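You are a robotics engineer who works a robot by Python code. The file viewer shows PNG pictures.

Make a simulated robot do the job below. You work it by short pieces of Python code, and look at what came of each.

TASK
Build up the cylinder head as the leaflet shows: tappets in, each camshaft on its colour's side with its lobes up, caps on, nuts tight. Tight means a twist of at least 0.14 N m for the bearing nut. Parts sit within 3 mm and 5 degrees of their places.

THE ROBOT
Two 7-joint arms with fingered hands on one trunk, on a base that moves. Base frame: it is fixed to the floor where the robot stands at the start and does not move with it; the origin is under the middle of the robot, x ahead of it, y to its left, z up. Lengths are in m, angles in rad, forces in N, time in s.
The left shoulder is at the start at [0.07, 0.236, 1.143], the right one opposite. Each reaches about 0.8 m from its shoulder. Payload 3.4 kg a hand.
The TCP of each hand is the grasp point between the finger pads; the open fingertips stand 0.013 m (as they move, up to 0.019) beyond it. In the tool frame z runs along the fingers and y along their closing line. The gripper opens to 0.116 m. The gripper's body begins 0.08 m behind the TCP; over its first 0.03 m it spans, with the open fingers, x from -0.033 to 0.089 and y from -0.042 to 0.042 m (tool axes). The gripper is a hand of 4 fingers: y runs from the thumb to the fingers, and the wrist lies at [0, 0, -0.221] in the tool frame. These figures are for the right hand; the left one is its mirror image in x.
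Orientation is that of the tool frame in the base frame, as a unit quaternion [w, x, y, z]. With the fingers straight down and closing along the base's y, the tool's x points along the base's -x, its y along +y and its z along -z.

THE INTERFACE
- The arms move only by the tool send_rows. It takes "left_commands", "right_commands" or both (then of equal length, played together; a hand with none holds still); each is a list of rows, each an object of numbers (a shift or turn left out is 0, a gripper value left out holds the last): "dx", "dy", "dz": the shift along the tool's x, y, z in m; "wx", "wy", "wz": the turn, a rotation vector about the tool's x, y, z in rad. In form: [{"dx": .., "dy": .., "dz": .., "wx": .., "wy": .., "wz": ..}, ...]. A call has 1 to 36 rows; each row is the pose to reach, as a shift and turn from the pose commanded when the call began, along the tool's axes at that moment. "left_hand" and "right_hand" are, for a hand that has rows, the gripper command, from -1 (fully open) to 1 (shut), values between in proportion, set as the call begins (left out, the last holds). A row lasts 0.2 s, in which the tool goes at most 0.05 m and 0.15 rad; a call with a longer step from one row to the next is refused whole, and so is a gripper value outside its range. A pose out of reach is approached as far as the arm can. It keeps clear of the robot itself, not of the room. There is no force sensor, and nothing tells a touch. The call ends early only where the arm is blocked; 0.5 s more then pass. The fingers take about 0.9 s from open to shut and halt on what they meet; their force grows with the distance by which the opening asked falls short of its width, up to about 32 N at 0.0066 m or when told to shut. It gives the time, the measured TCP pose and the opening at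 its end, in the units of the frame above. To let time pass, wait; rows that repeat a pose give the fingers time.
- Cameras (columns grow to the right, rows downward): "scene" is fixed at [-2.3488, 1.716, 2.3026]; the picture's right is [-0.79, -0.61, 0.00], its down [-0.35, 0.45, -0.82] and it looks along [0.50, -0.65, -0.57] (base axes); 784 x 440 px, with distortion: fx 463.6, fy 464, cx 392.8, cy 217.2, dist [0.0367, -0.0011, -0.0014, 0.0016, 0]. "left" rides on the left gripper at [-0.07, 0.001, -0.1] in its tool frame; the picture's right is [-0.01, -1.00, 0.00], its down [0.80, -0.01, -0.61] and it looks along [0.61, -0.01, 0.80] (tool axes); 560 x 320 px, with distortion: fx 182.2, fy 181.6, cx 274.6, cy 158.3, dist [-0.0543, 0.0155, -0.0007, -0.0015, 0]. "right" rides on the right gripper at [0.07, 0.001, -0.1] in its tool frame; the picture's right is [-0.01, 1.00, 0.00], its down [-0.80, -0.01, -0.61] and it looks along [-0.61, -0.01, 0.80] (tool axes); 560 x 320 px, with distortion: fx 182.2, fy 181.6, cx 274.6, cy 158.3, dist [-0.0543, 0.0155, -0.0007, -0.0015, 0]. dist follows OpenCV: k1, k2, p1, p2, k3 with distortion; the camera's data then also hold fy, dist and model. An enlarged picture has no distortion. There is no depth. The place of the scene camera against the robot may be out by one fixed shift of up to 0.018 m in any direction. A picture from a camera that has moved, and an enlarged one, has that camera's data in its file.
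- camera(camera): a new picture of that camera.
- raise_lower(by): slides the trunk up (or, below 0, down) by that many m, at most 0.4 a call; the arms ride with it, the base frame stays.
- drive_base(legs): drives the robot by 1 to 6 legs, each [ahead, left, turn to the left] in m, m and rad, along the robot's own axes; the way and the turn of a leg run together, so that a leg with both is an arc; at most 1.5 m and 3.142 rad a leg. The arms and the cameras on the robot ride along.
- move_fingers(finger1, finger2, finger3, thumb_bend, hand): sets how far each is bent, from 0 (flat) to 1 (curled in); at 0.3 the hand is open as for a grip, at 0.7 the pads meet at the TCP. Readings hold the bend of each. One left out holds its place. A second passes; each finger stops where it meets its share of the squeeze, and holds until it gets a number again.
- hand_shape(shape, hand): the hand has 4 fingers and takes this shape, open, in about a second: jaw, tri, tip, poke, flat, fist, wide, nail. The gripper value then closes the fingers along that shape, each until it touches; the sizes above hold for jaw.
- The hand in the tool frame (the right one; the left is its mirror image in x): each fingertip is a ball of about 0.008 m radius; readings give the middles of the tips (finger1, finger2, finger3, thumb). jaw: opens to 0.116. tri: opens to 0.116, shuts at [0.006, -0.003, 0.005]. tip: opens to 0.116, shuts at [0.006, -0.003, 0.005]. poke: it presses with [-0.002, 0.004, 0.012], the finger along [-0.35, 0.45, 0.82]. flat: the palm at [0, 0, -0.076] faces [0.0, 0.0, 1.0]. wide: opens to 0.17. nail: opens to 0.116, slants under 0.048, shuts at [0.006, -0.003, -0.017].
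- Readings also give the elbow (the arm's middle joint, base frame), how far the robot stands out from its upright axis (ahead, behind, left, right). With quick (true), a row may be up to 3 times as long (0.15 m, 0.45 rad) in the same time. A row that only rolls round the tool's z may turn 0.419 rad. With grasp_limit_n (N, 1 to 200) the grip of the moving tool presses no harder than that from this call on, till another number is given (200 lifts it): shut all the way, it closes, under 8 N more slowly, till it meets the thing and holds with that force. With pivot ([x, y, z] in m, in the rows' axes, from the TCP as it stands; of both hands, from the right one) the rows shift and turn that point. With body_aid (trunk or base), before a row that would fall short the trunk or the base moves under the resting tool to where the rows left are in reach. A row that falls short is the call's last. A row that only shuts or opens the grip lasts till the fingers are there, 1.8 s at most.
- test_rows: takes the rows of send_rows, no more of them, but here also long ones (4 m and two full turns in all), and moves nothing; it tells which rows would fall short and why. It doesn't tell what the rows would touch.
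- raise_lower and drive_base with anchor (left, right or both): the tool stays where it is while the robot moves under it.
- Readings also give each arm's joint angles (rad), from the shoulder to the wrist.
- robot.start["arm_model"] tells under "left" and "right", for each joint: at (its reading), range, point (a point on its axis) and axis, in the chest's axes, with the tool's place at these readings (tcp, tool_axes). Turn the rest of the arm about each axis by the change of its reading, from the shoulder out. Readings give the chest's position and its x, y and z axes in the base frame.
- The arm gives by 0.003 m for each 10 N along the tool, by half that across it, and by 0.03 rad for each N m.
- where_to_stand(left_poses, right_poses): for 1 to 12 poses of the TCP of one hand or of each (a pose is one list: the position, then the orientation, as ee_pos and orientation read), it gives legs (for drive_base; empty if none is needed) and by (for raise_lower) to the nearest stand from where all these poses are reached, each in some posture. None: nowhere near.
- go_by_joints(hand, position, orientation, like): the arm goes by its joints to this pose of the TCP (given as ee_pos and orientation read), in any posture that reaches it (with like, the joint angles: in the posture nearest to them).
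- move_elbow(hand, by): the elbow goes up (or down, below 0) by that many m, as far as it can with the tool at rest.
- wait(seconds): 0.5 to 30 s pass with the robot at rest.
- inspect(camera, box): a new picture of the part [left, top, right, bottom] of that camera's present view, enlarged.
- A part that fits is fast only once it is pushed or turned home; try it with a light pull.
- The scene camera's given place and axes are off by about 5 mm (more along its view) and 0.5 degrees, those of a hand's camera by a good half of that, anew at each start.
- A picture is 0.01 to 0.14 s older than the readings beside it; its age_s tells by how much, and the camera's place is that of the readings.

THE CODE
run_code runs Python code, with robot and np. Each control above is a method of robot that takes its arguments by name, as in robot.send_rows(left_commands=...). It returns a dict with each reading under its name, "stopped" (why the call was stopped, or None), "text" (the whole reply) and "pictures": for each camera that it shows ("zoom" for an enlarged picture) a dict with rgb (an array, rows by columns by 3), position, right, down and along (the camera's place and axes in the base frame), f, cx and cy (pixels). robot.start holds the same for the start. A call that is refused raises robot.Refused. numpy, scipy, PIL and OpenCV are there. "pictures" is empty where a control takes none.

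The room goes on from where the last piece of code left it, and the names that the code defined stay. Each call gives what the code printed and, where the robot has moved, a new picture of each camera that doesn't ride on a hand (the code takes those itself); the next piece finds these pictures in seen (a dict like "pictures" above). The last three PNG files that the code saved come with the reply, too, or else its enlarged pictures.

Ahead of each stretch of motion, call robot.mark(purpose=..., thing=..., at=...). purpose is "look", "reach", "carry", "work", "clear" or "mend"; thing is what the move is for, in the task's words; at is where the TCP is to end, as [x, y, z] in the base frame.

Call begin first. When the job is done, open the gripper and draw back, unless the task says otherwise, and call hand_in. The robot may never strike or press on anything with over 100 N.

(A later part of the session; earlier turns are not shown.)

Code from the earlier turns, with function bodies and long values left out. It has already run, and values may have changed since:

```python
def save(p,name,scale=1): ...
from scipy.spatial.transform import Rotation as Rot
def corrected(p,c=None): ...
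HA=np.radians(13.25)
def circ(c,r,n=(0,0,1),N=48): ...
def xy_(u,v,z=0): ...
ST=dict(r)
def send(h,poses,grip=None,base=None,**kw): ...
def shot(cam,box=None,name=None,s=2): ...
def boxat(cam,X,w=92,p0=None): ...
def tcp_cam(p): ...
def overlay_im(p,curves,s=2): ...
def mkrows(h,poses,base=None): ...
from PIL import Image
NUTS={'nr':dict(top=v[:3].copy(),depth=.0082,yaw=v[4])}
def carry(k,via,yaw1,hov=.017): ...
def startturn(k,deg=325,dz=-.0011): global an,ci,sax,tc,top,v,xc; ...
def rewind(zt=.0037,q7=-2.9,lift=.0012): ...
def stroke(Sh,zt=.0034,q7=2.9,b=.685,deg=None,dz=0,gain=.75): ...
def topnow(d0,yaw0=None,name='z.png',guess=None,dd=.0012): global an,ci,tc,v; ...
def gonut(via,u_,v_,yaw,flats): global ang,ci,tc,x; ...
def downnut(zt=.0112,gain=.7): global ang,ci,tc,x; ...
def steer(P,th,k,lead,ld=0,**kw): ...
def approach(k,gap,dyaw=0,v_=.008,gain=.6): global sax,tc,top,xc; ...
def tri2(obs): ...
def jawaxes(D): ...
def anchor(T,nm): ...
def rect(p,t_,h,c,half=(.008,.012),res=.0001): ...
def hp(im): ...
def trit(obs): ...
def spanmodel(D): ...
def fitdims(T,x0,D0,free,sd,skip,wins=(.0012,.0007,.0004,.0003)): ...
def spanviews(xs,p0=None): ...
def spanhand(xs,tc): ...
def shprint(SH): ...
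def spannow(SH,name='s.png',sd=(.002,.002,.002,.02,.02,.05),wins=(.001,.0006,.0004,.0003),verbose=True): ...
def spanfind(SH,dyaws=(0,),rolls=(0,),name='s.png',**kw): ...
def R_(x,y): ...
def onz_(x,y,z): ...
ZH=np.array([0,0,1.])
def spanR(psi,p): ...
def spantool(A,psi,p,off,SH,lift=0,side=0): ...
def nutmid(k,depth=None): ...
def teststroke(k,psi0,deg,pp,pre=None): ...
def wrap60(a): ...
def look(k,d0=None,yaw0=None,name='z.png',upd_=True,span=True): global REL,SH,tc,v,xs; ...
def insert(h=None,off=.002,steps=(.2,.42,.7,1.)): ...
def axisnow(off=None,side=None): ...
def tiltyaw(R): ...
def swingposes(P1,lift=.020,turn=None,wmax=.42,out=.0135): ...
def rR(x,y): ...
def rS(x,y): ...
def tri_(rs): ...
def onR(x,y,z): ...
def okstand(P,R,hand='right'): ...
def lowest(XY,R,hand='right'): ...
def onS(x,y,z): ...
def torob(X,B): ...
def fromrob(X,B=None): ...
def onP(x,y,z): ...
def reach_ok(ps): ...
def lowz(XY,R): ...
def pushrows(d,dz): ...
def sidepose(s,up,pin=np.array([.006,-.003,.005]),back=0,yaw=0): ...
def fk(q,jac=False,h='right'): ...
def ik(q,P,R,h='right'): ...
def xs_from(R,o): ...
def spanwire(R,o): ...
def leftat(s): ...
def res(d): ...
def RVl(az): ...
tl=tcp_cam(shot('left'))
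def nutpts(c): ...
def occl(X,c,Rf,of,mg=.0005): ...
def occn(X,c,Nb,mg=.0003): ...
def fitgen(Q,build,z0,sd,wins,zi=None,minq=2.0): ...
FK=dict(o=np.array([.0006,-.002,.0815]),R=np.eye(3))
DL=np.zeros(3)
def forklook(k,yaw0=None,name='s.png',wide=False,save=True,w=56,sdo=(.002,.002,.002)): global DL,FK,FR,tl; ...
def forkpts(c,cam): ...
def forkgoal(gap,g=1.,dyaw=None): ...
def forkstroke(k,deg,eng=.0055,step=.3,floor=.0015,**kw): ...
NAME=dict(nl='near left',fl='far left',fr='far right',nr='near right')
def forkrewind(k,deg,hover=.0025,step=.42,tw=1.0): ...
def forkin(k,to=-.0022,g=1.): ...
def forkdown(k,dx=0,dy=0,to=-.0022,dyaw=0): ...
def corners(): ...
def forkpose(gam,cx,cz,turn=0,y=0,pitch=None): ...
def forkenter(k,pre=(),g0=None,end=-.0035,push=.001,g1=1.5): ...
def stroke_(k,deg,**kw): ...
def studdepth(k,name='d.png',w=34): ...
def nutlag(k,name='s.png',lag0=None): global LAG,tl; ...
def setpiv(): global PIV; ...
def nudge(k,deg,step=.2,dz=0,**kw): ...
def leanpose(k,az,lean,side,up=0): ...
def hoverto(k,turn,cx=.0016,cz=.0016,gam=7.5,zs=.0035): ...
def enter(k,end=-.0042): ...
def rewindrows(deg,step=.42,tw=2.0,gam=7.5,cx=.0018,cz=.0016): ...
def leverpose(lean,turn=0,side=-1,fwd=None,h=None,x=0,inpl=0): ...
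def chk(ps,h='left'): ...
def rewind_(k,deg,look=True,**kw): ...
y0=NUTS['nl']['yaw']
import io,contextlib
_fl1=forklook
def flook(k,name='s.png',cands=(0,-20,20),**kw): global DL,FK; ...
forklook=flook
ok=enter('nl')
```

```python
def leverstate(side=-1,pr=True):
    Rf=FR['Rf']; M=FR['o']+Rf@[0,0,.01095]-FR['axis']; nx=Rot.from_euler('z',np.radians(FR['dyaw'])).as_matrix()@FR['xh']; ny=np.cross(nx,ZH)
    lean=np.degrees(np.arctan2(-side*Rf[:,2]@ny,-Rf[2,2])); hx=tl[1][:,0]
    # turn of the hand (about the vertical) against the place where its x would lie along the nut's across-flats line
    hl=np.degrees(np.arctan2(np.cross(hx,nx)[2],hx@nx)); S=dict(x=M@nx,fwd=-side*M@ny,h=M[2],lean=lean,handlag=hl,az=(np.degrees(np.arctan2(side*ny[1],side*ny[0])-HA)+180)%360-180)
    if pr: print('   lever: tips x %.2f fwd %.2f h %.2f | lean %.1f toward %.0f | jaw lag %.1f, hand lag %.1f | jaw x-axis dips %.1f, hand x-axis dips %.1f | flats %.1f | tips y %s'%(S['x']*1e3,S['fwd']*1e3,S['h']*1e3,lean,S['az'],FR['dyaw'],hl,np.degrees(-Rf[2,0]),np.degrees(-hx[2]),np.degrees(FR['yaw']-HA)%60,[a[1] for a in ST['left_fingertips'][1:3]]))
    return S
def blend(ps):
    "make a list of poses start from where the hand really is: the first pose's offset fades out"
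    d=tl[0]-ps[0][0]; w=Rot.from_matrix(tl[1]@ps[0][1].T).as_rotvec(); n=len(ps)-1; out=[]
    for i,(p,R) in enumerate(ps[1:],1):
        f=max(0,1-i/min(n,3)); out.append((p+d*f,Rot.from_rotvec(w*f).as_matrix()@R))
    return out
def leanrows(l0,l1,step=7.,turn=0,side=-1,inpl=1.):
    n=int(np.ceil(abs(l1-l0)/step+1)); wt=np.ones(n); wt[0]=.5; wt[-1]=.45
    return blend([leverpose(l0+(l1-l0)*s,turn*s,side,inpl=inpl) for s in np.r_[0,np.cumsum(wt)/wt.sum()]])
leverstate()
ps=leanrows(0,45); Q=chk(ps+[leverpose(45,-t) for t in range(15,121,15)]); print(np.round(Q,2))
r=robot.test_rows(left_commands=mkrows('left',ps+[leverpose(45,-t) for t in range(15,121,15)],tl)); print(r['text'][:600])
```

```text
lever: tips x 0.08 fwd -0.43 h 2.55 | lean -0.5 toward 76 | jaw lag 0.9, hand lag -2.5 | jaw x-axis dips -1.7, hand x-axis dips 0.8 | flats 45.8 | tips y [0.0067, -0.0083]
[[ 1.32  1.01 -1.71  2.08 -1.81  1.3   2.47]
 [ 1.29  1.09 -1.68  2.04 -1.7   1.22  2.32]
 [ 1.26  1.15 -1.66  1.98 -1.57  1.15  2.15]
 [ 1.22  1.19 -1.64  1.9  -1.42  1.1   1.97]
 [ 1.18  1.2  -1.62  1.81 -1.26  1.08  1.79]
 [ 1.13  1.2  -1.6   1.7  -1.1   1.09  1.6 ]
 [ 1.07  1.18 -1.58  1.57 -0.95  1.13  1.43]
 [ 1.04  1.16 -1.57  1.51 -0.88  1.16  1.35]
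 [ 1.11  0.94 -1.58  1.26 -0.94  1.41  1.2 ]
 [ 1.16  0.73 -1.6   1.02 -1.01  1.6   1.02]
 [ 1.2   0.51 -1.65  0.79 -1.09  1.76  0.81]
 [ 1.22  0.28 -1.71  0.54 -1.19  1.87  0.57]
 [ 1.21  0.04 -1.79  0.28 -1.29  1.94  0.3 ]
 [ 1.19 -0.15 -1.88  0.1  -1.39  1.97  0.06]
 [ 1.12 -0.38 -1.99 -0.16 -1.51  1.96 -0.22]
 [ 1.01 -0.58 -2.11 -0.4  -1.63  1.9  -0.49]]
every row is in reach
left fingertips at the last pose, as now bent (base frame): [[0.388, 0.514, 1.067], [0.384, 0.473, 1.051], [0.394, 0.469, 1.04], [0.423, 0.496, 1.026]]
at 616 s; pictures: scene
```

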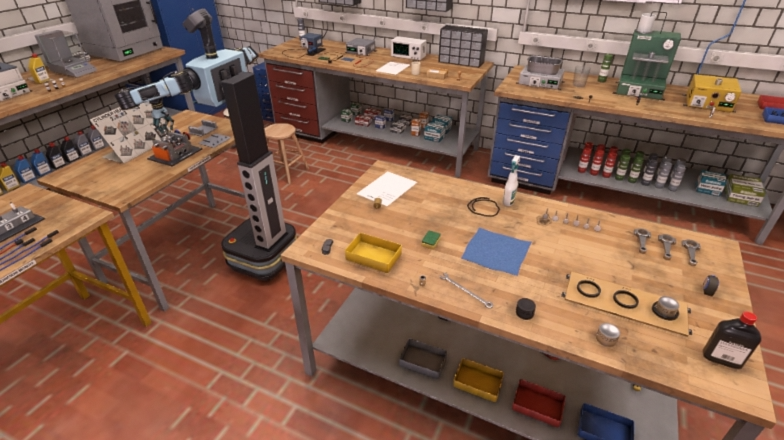

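```python
ps=leanrows(0,40)
robot.mark(purpose='work',thing='bearing nut (%s)'%NAME['nl'],at=[float(a) for a in ps[-1][0]])
send('left',ps,base=tl); print(ST['time_s'],ST['left_joint angles'])
forklook('nl'); leverstate()
```

```text
618.0 [1.063, 1.197, -1.564, 1.627, -1.002, 1.115, 1.48]
nl score 150 [33, 63, 31, 23] | nut base [0.4559 0.4296 0.975 ] flats 46.2 | nut from jaw: x 0.10 y 1.01, tips over nut top -3.64, dyaw -1.0 | jaw tilt x 0.2 y 37.9 | in hand [ 3.68 -0.84 86.94] rot [-0.9  2.7  2.5] | DL [-0.4 -2.  -0.7]
   lever: tips x -0.05 fwd 2.26 h 1.92 | lean 41.4 toward 76 | jaw lag -1.0, hand lag -1.2 | jaw x-axis dips -0.2, hand x-axis dips 3.4 | flats 46.2 | tips y [0.0067, -0.0083]
at 618 s; pictures: scene, s.png
```

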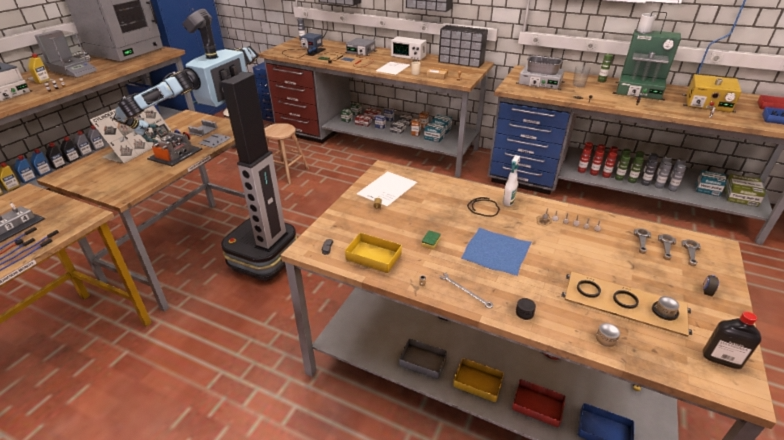

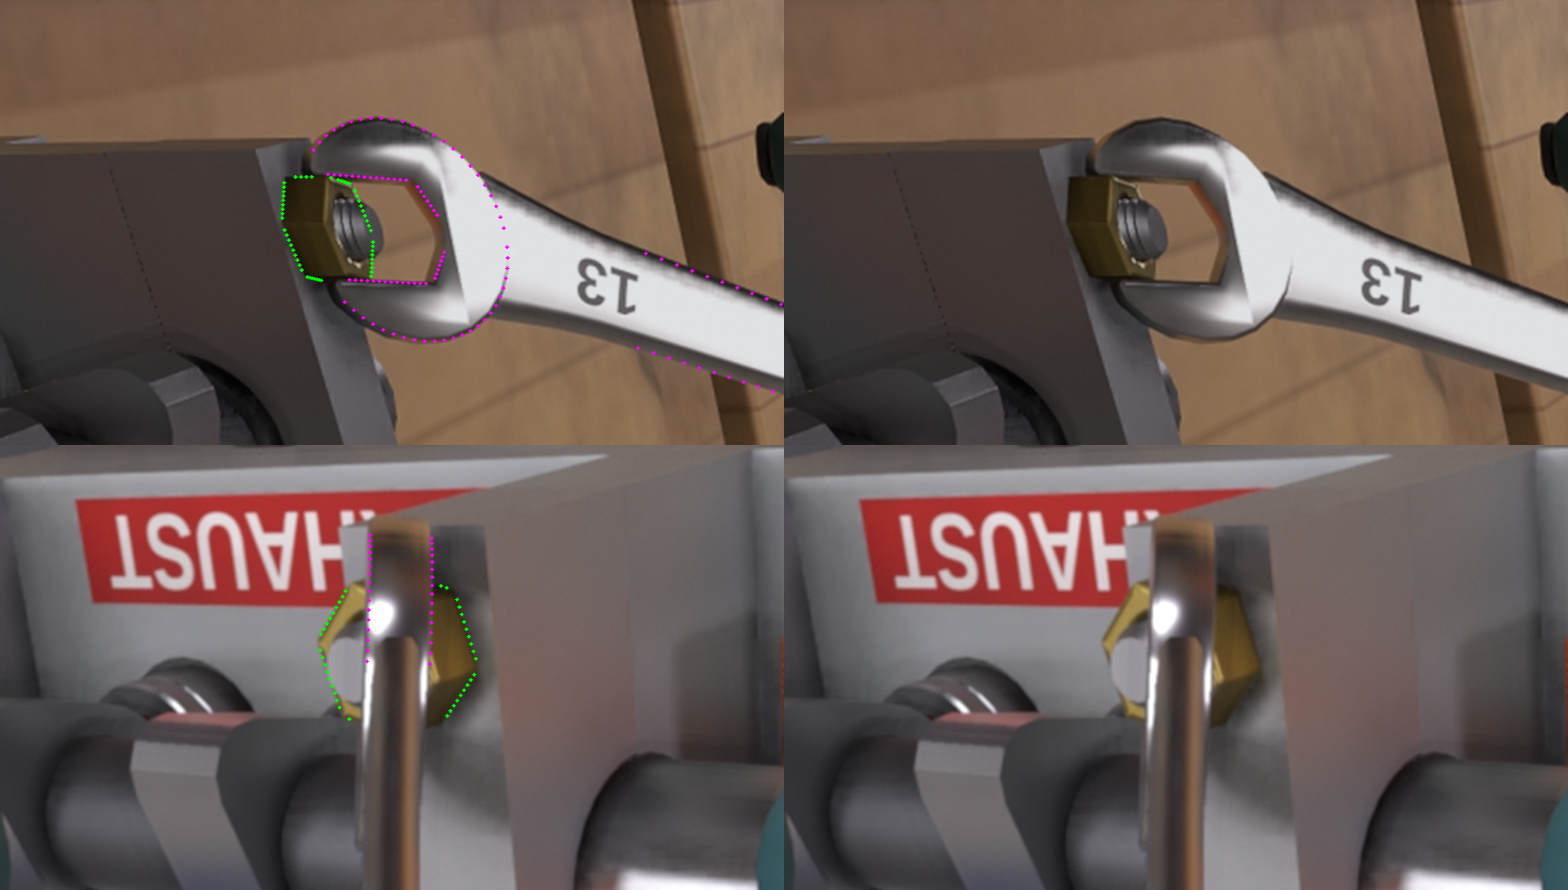

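```python
LOG=[]
def sweeprows(deg,step=9.,side=-1,fwd=.0025,h=.0026,g=.6,dlean=0):
    S=leverstate(side,False); nx=Rot.from_euler('z',np.radians(FR['dyaw'])).as_matrix()@FR['xh']; ny=np.cross(nx,ZH); A=FR['axis']; M=FR['o']+FR['Rf']@[0,0,.01095]
    c=g*(-side*ny*(fwd-S['fwd'])+ZH*(h-S['h'])); n=max(2,int(np.ceil(abs(deg)/step+.9))); wt=np.ones(n); wt[0]=.6; wt[-1]=.5; ps=[]
    for s in np.cumsum(wt)/wt.sum():
        Q=Rot.from_euler('z',-np.radians(deg)*s).as_matrix(); L=Rot.from_rotvec(nx*np.radians(dlean)*side*s).as_matrix()
        ps.append((A+Q@(M+L@(tl[0]-M)+c*min(1,2*s)-A),Q@L@tl[1]))
    return ps
def sweep(k,deg,side=-1,name='s.png',**kw):
    ps=sweeprows(deg,side=side,**kw); y0=NUTS[k]['yaw']
    r=robot.test_rows(left_commands=mkrows('left',ps,tl))
    if not r['text'].startswith('every row'): print(r['text'][:500]); return
    robot.mark(purpose='work',thing='bearing nut (%s)'%NAME[k],at=[float(a) for a in ps[-1][0]])
    send('left',ps,base=tl); print('t',ST['time_s'],ST['left_joint angles'])
    NUTS[k]['yaw']=y0-np.radians(deg-3); forklook(k,cands=(0,10,20),name=name); S=leverstate(side)
    err=tl[1].T@(tl[0]-ps[-1][0]); S['turned']=np.degrees(y0-FR['yaw']); print('   nut turned %.1f of %.1f | hand off its aim (tool axes, mm) %s rot %s'%(S['turned'],deg,np.round(err*1e3,2),np.round(np.degrees(Rot.from_matrix(ps[-1][1].T@tl[1]).as_rotvec()),2)))
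    LOG.append((k,deg,S)); return S
sweep('nl',42)
```

```text
t 620.4 [1.206, 0.689, -1.623, 1.107, -1.126, 1.616, 0.988]
nl score 148 [31, 66, 33, 18] | nut base [0.4559 0.4287 0.9753] flats 12.1 | nut from jaw: x -0.49 y 1.30, tips over nut top -3.58, dyaw 3.8 | jaw tilt x -0.9 y 35.9 | in hand [ 4.37 -1.16 88.2 ] rot [ 1.5  3.4 -0.5] | DL [-0.8 -3.3 -1.9]
   lever: tips x 0.29 fwd 1.83 h 1.95 | lean 38.7 toward 42 | jaw lag 3.8, hand lag 6.3 | jaw x-axis dips 1.2, hand x-axis dips 3.5 | flats 12.1 | tips y [0.0067, -0.0083]
   nut turned 34.1 of 42.0 | hand off its aim (tool axes, mm) [0.66 1.15 0.35] rot [ 0.14  0.21 -0.34]
at 620 s; pictures: scene, s.png
```

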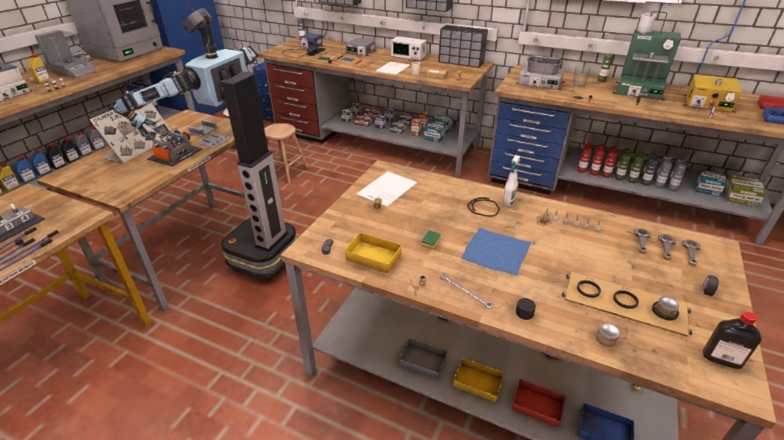

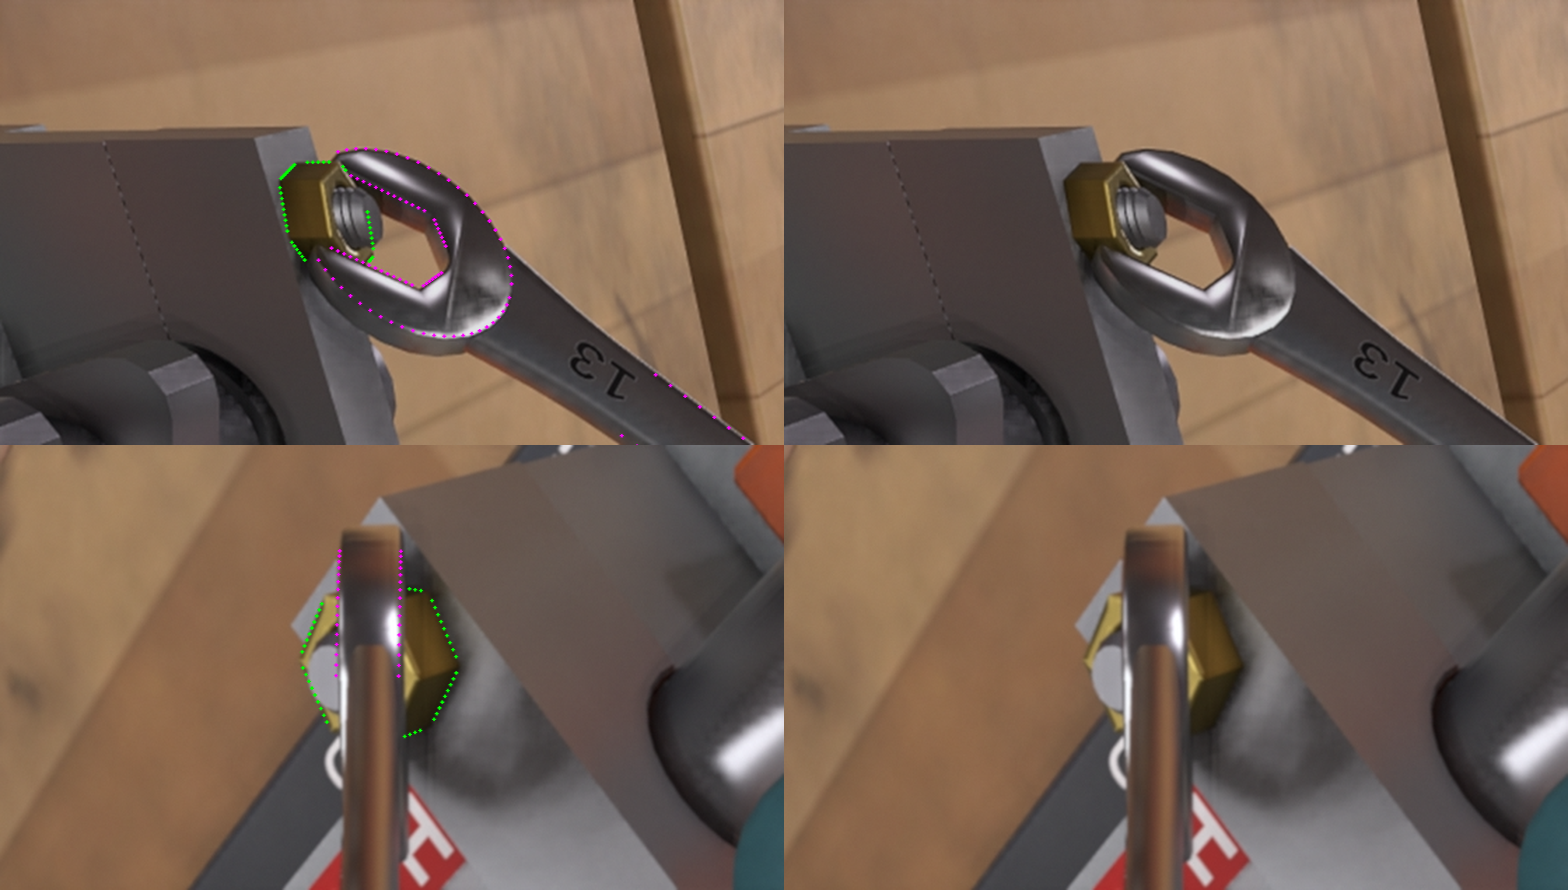

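```python
sweep('nl',15)
```

```text
t 621.7 [1.237, 0.511, -1.662, 0.953, -1.199, 1.733, 0.794]
nl score 139 [26, 54, 38, 22] | nut base [0.4576 0.4297 0.9748] flats 58.1 | nut from jaw: x -0.72 y 1.38, tips over nut top -3.02, dyaw 4.1 | jaw tilt x -0.9 y 36.2 | in hand [ 4.5  -1.27 89.03] rot [ 1.   4.1 -1.3] | DL [-3.5 -3.7 -2.2]
   lever: tips x 0.52 fwd 1.79 h 2.52 | lean 39.1 toward 28 | jaw lag 4.1, hand lag 7.7 | jaw x-axis dips 1.2, hand x-axis dips 3.4 | flats 58.1 | tips y [0.0067, -0.0083]
   nut turned 14.0 of 15.0 | hand off its aim (tool axes, mm) [-1.17 -0.42 -0.24] rot [-0.01 -0.16  0.25]
at 622 s; pictures: scene, s.png
```

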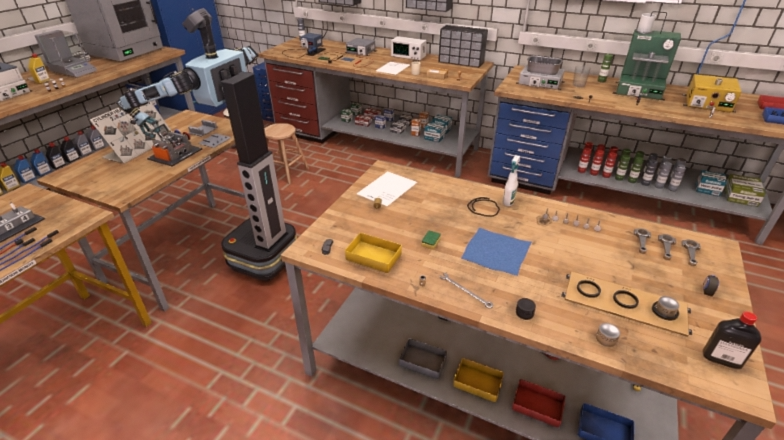

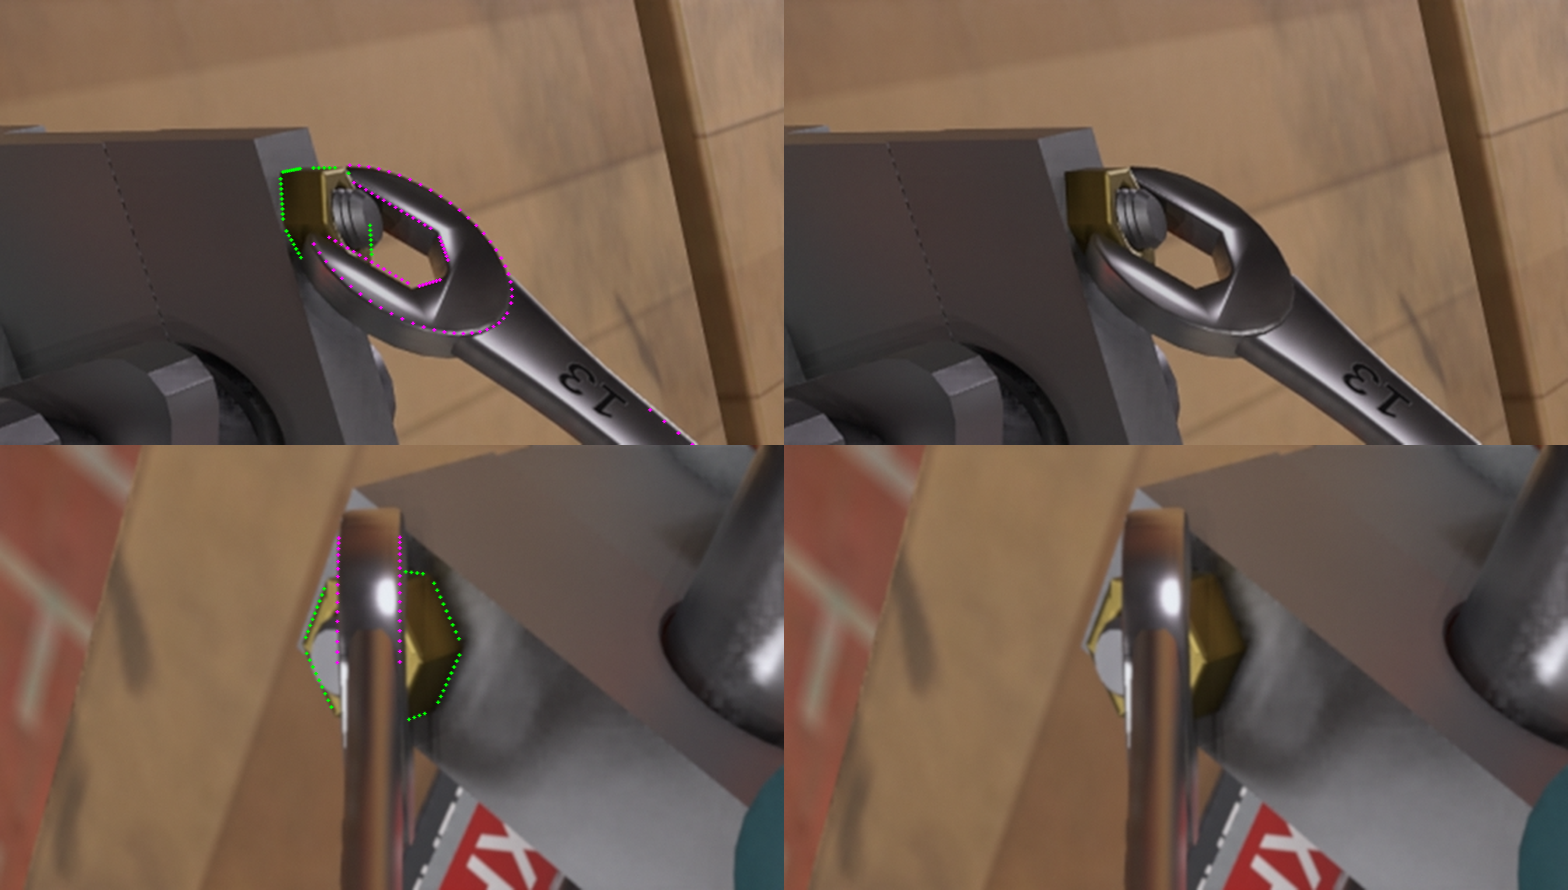

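```python
sweep('nl',16)
```

```text
t 622.8 [1.26, 0.354, -1.712, 0.848, -1.286, 1.812, 0.6]
nl score 120 [20, 45, 31, 24] | nut base [0.4581 0.4296 0.9747] flats 43.1 | nut from jaw: x -0.51 y 1.03, tips over nut top -2.97, dyaw 4.0 | jaw tilt x -1.3 y 37.0 | in hand [ 5.21 -0.29 89.47] rot [-0.1  4.2 -2.2] | DL [-4.8 -5.3 -1. ]
   lever: tips x 0.25 fwd 2.19 h 2.57 | lean 40.1 toward 13 | jaw lag 4.0, hand lag 8.4 | jaw x-axis dips 1.7, hand x-axis dips 3.5 | flats 43.1 | tips y [0.0067, -0.0083]
   nut turned 15.0 of 16.0 | hand off its aim (tool axes, mm) [-0.06  0.67 -0.6 ] rot [ 0.03  0.17 -0.22]
at 623 s; pictures: scene, s.png
```

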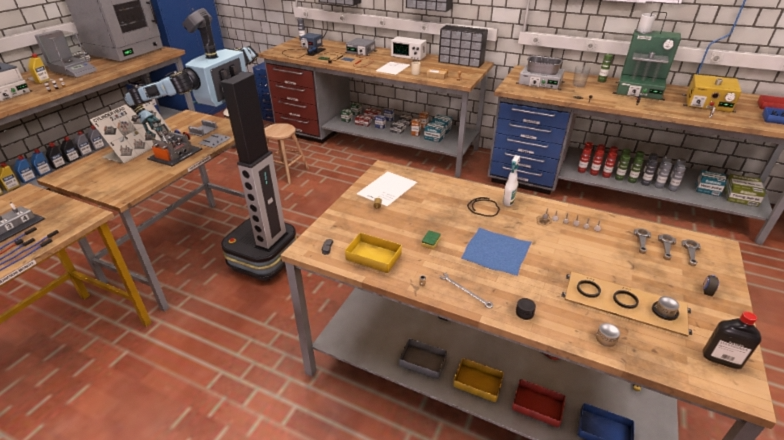

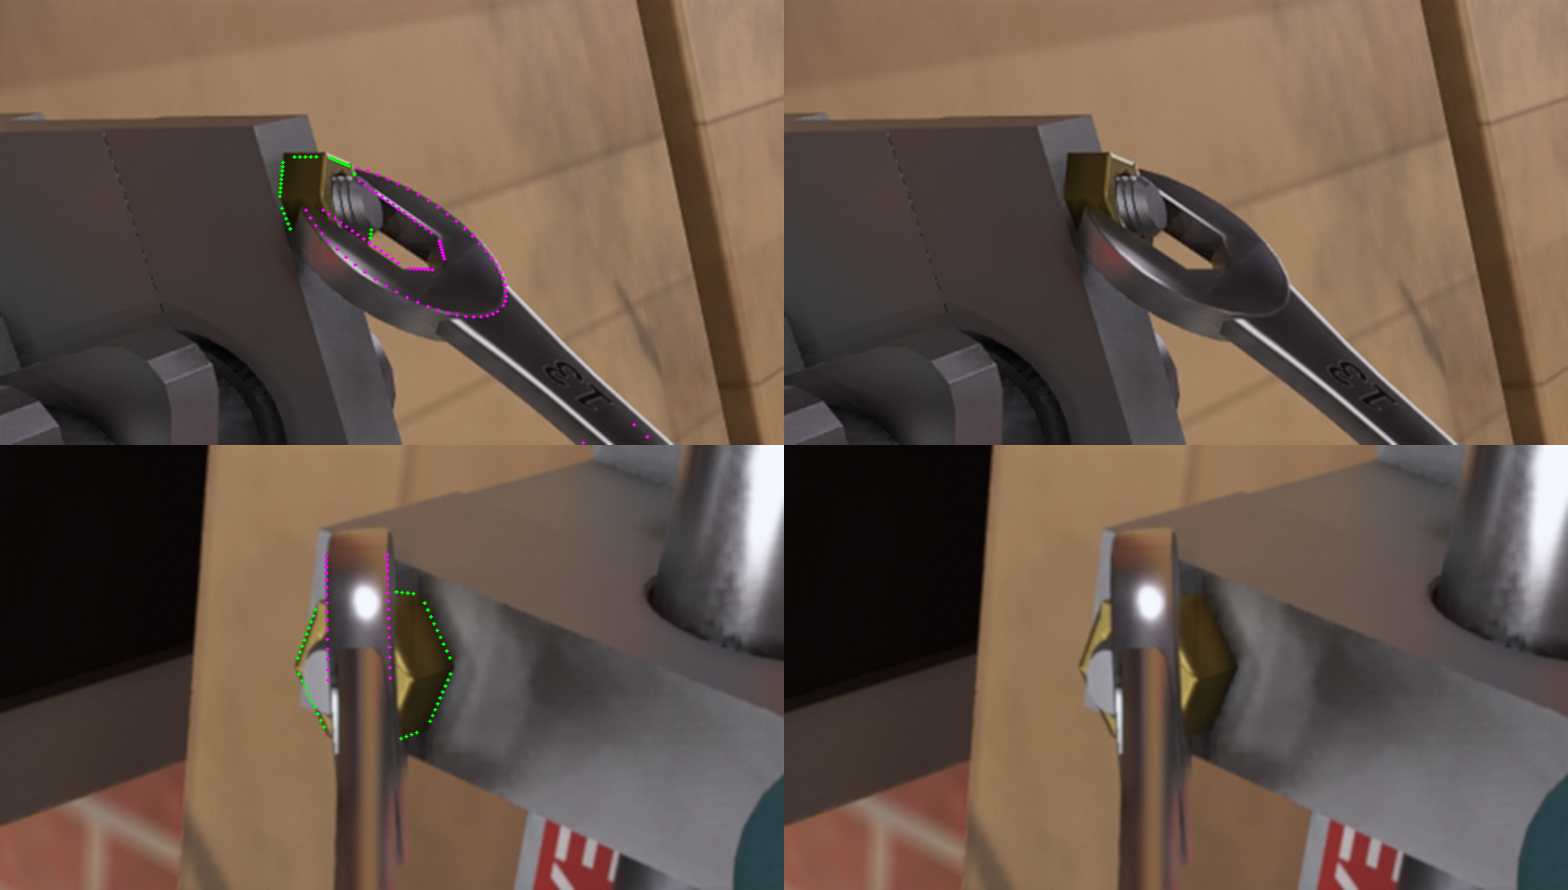

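```python
pr=shot('right'); Z=shot('right',boxat('right',tl[0]+tl[1]@[.015,0,.015]-DL,w=170,p0=pr))
cs=spanwire(FR['Rf'],FR['o']-DL)
tips=[tl[0]+tl[1]@np.array(t)-DL for t in ST['left_fingertips']]
v=(np.array(corrected(Z)['position'])-tips[0]); v/=np.linalg.norm(v)
im=overlay_im(Z,cs+[circ(t,.008,v) for t in tips],2.6)
Image.fromarray(im).save('a.png'); print(im.shape)
Zp=shot('left',(215,70,335,200)); save(Zp,'b.png',1)
```

```text
(826, 1456, 3)
at 623 s; pictures: a.png, b.png
```

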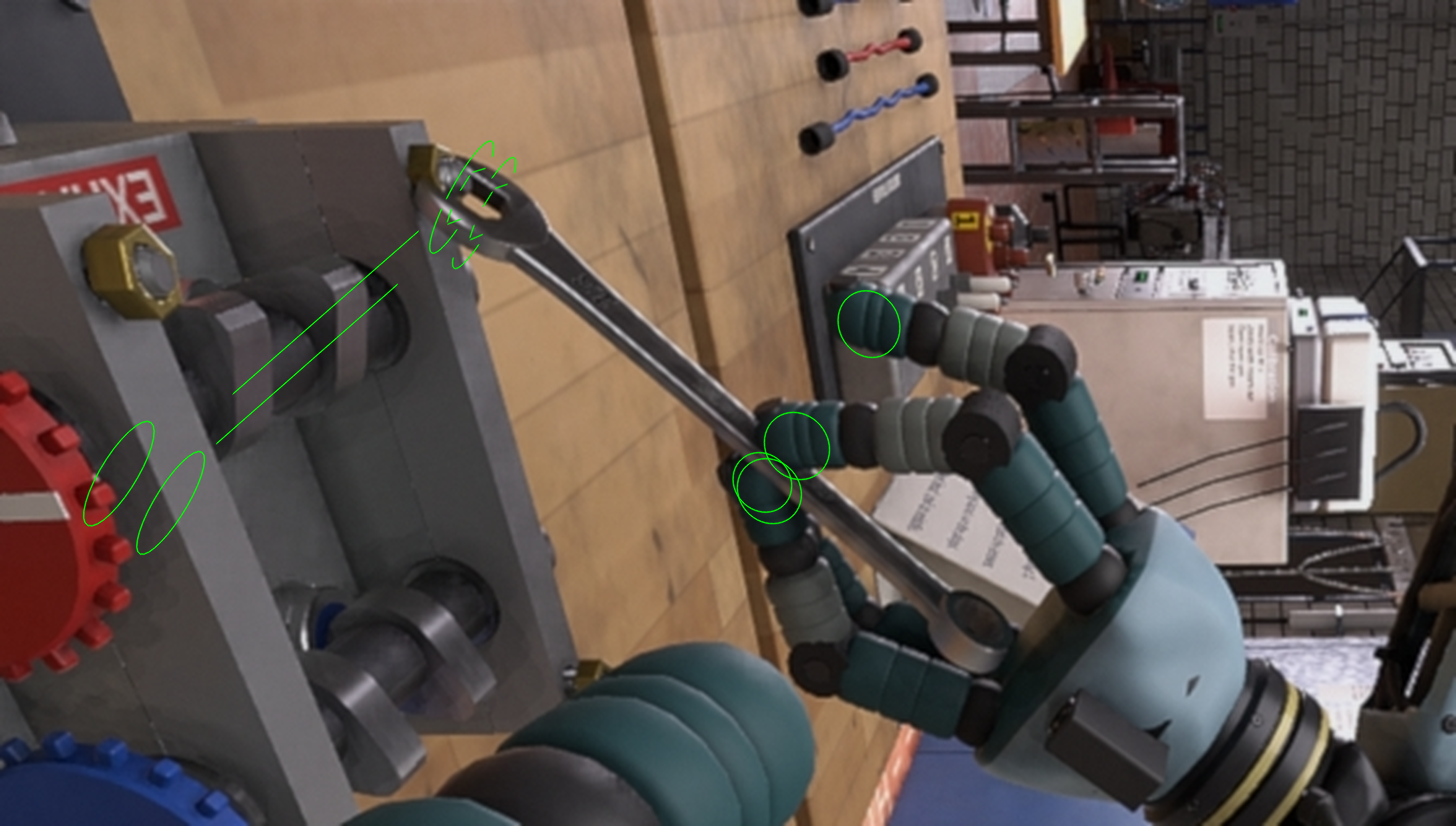

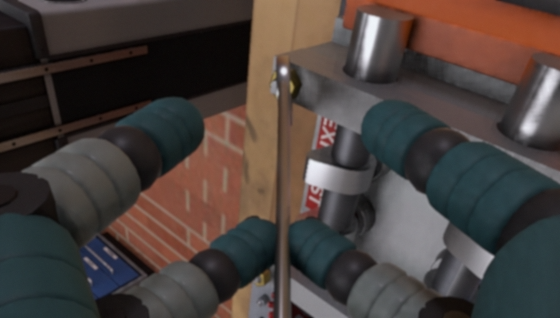

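```python
REF={'nl':np.r_[xy_(.4560,.4303)[:2],.9747]}
def renorm(k,z=.0858):
    "pull the fit's free directions (along the cameras' lines of sight) back to their known values"
    global DL
    c=np.array([-.07,.001,-.1]); o=c+(FK['o']-c)*(z-c[2])/(FK['o'][2]-c[2]); dL=tl[1]@(o-FK['o']); FK['o']=o; N=NUTS[k]
    Nb=N['top']-[0,0,N['depth']]; cr=np.array(corrected(shot('right'))['position']); u=(Nb-cr)/np.linalg.norm(Nb-cr); dR=u*((REF[k]-Nb)@u) if k in REF else np.zeros(3)
    N['top']=N['top']+dR; DL=DL+dL-dR
    w=Rot.from_matrix(FK['R']).as_rotvec(); w[1]=np.radians(2.6)+(o[0]-.003)/.085; FK['R']=Rot.from_rotvec(w).as_matrix()
print(xy_(.456,.43)); renorm('nl'); forklook('nl',name=None); leverstate(); renorm('nl')
sweep('nl',16); renorm('nl')
```

```text
[0.3453 0.5231 0.    ]
nl score 122 [20, 46, 30, 25] | nut base [0.4581 0.4301 0.9745] flats 43.0 | nut from jaw: x -0.25 y 1.22, tips over nut top -3.16, dyaw 3.8 | jaw tilt x -1.9 y 36.6 | in hand [ 4.69 -0.47 88.5 ] rot [ 0.4  3.7 -2.8] | DL [-4.2 -5.4  0.1]
   lever: tips x -0.04 fwd 1.95 h 2.38 | lean 39.6 toward 13 | jaw lag 3.8, hand lag 8.3 | jaw x-axis dips 2.5, hand x-axis dips 3.5 | flats 43.0 | tips y [0.0067, -0.0083]
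t 623.9 [1.279, 0.232, -1.768, 0.822, -1.374, 1.855, 0.431]
nl score 139 [19, 62, 32, 26] | nut base [0.4574 0.4309 0.9757] flats 29.2 | nut from jaw: x 0.98 y 1.51, tips over nut top -3.74, dyaw 4.2 | jaw tilt x -3.8 y 35.5 | in hand [ 4.44 -0.87 88.99] rot [ 1.7  2.9 -5.7] | DL [-2.7 -4.4 -1.2]
   lever: tips x -1.42 fwd 1.46 h 1.78 | lean 38.1 toward -1 | jaw lag 4.2, hand lag 10.5 | jaw x-axis dips 4.8, hand x-axis dips 3.4 | flats 29.2 | tips y [0.0067, -0.0083]
   nut turned 13.8 of 16.0 | hand off its aim (tool axes, mm) [-2.59 -1.06 -0.54] rot [-0.07 -0.01  0.04]
at 624 s; pictures: scene, s.png
```

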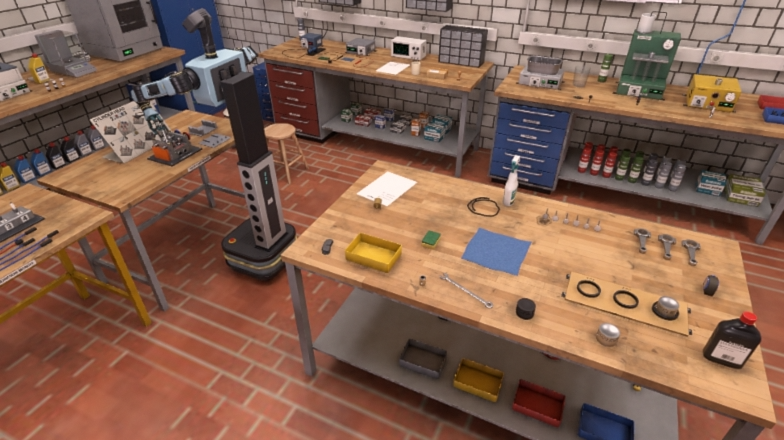

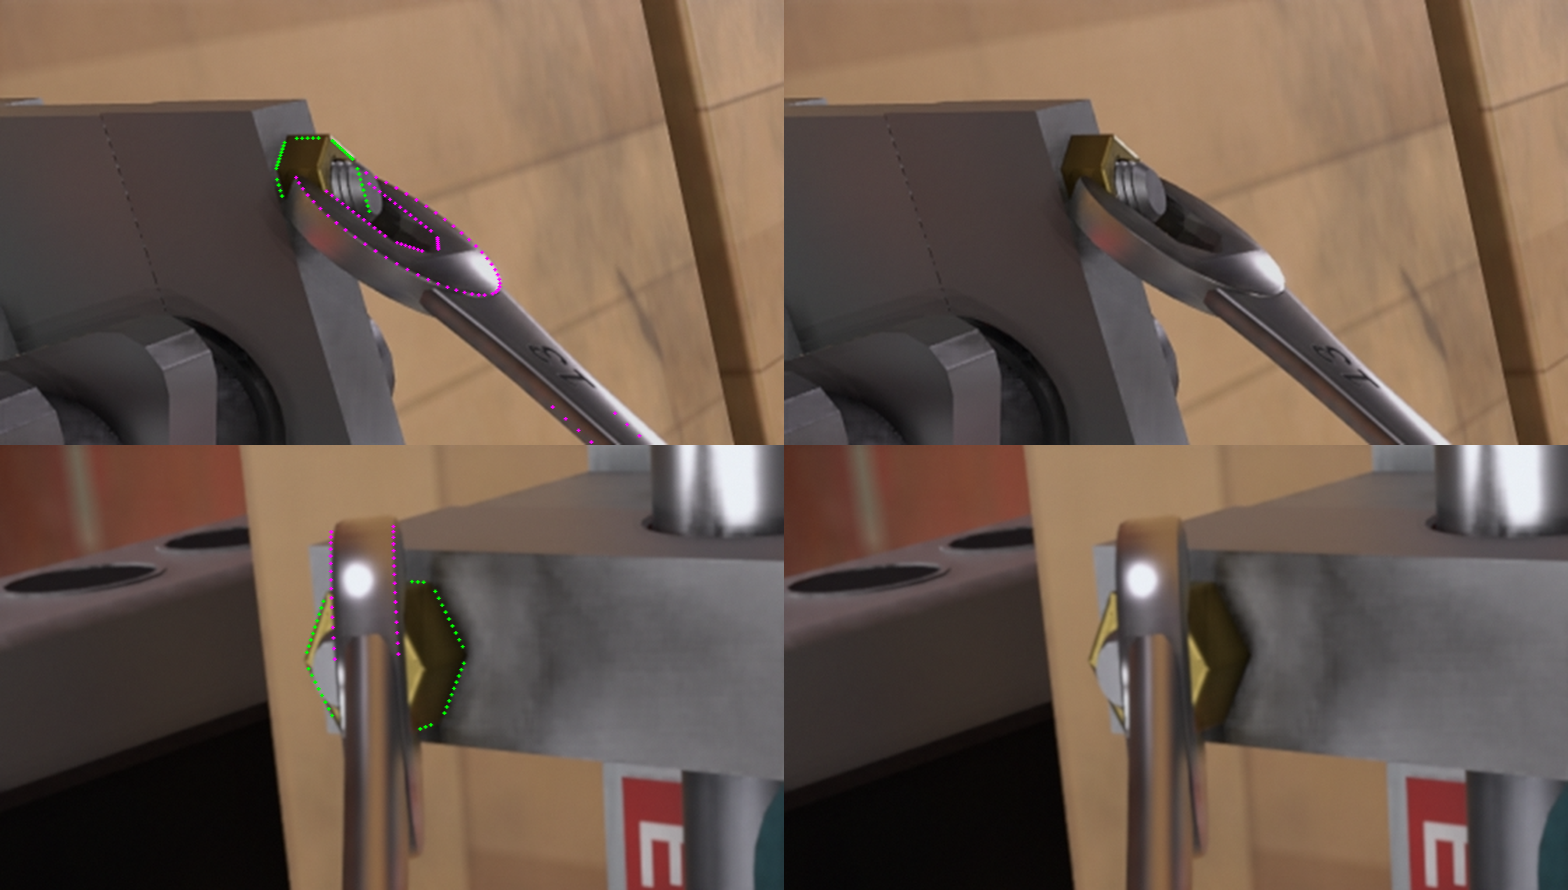

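```python
print(ST['left_fingertips'],ST['chest position'],ST['robot x, y, heading']); sweep('nl',16,h=.0028,fwd=.0025); renorm('nl'); print(ST['left_fingertips'],ST['chest position'],ST['robot x, y, heading'])
```

```text
[[-0.0196, 0.0288, 0.0033], [0.0185, 0.0067, 0.0011], [0.0191, -0.0083, 0.0009], [-0.0177, -0.0278, 0.0048]] [0.0229, 0.2557, 1.4216] [0.0164, 0.2538, 0.233]
t 625.9 [1.3, 0.176, -1.819, 0.923, -1.454, 1.862, 0.319]
nl score 76 [33, 16, 16, 12] | nut base [0.4561 0.4307 0.9754] flats 20.3 | nut from jaw: x -4.44 y 2.85, tips over nut top -0.11, dyaw 9.3 | jaw tilt x -5.0 y 35.9 | in hand [ 4.75 -0.75 85.94] rot [ 0.6  2.8 -8.4] | DL [-2.5 -3.8 -1.7]
   lever: tips x 3.92 fwd 0.90 h 5.42 | lean 38.0 toward -10 | jaw lag 9.3, hand lag 17.6 | jaw x-axis dips 6.4, hand x-axis dips 3.2 | flats 20.3 | tips y [0.0043, -0.0039]
   nut turned 9.0 of 16.0 | hand off its aim (tool axes, mm) [4.47 0.61 0.15] rot [0.31 0.18 0.18]
[[-0.0196, 0.0288, 0.0033], [0.0189, 0.0043, 0.0007], [0.0189, -0.0039, -0.0009], [-0.0186, -0.029, 0.0051]] [0.023, 0.2531, 1.4217] [0.0164, 0.2537, 0.233]
at 626 s; pictures: scene, s.png
```

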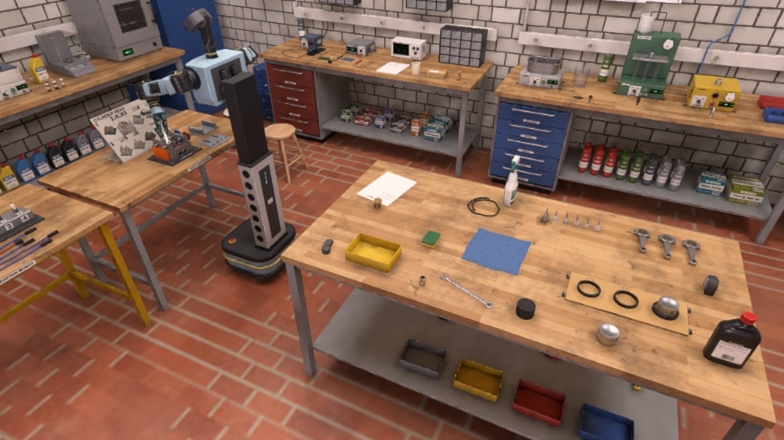

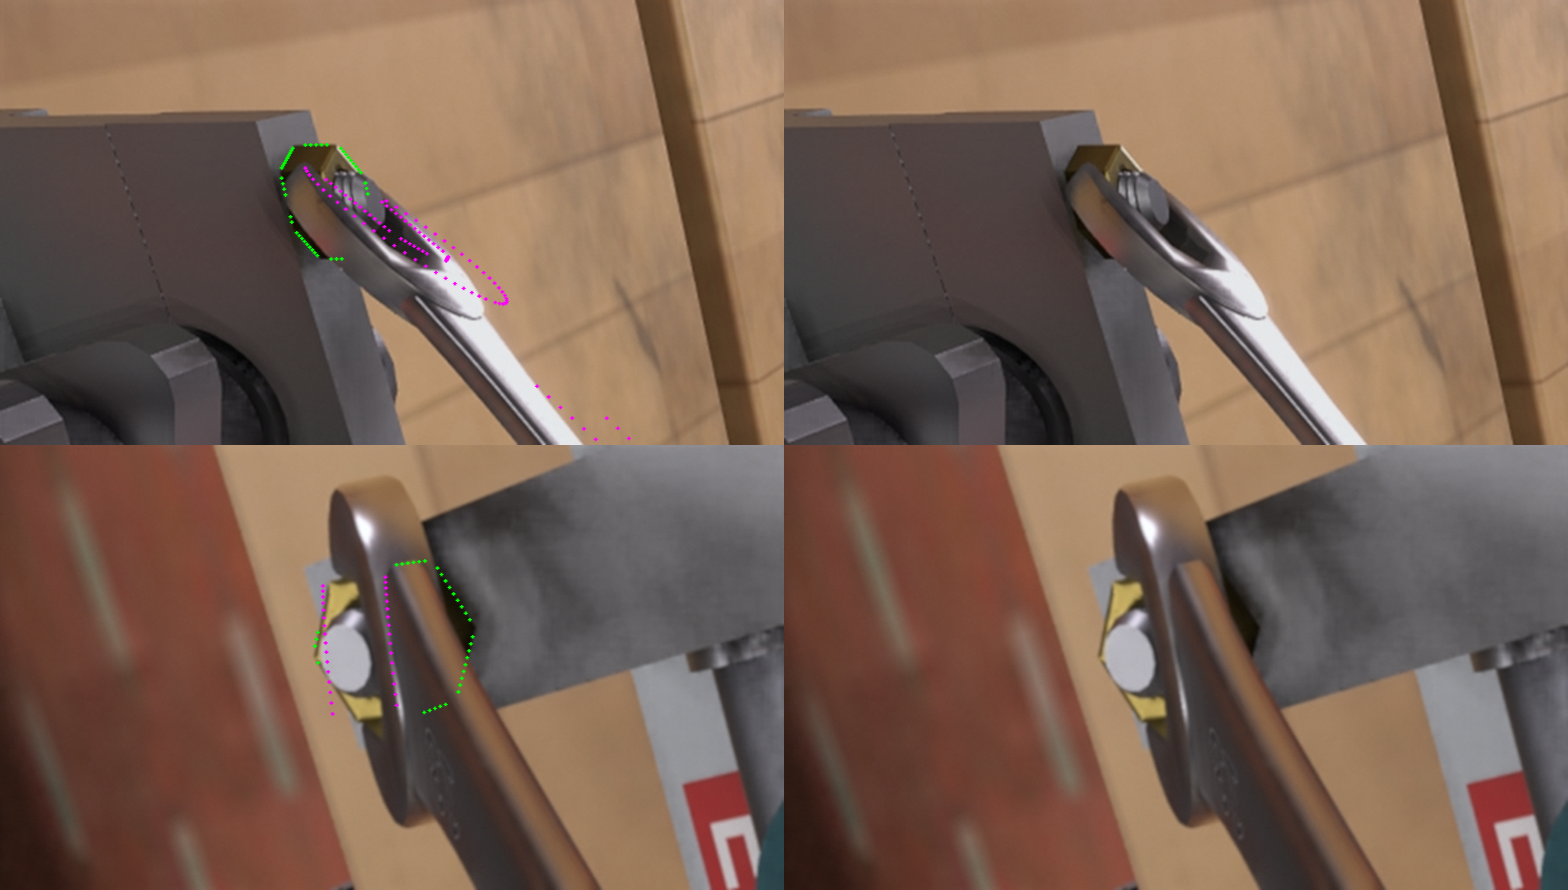

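```python
pl=shot('left'); pr=shot('right'); tl=tcp_cam(pl)
Z=shot('right',boxat('right',tl[0]+tl[1]@[.005,0,.015]-DL,w=170,p0=pr)); save(Z,'a.png',2.6)
Zp=shot('left',(150,60,450,320)); save(Zp,'b.png',3)
print(ST['left_bend'],ST['left_fingertips'])
```

```text
[0.56, 0.73, 0.73, 0.57] [[-0.0196, 0.0288, 0.0033], [0.0189, 0.0043, 0.0007], [0.0189, -0.0039, -0.0009], [-0.0186, -0.029, 0.0051]]
at 626 s; pictures: a.png, b.png
```

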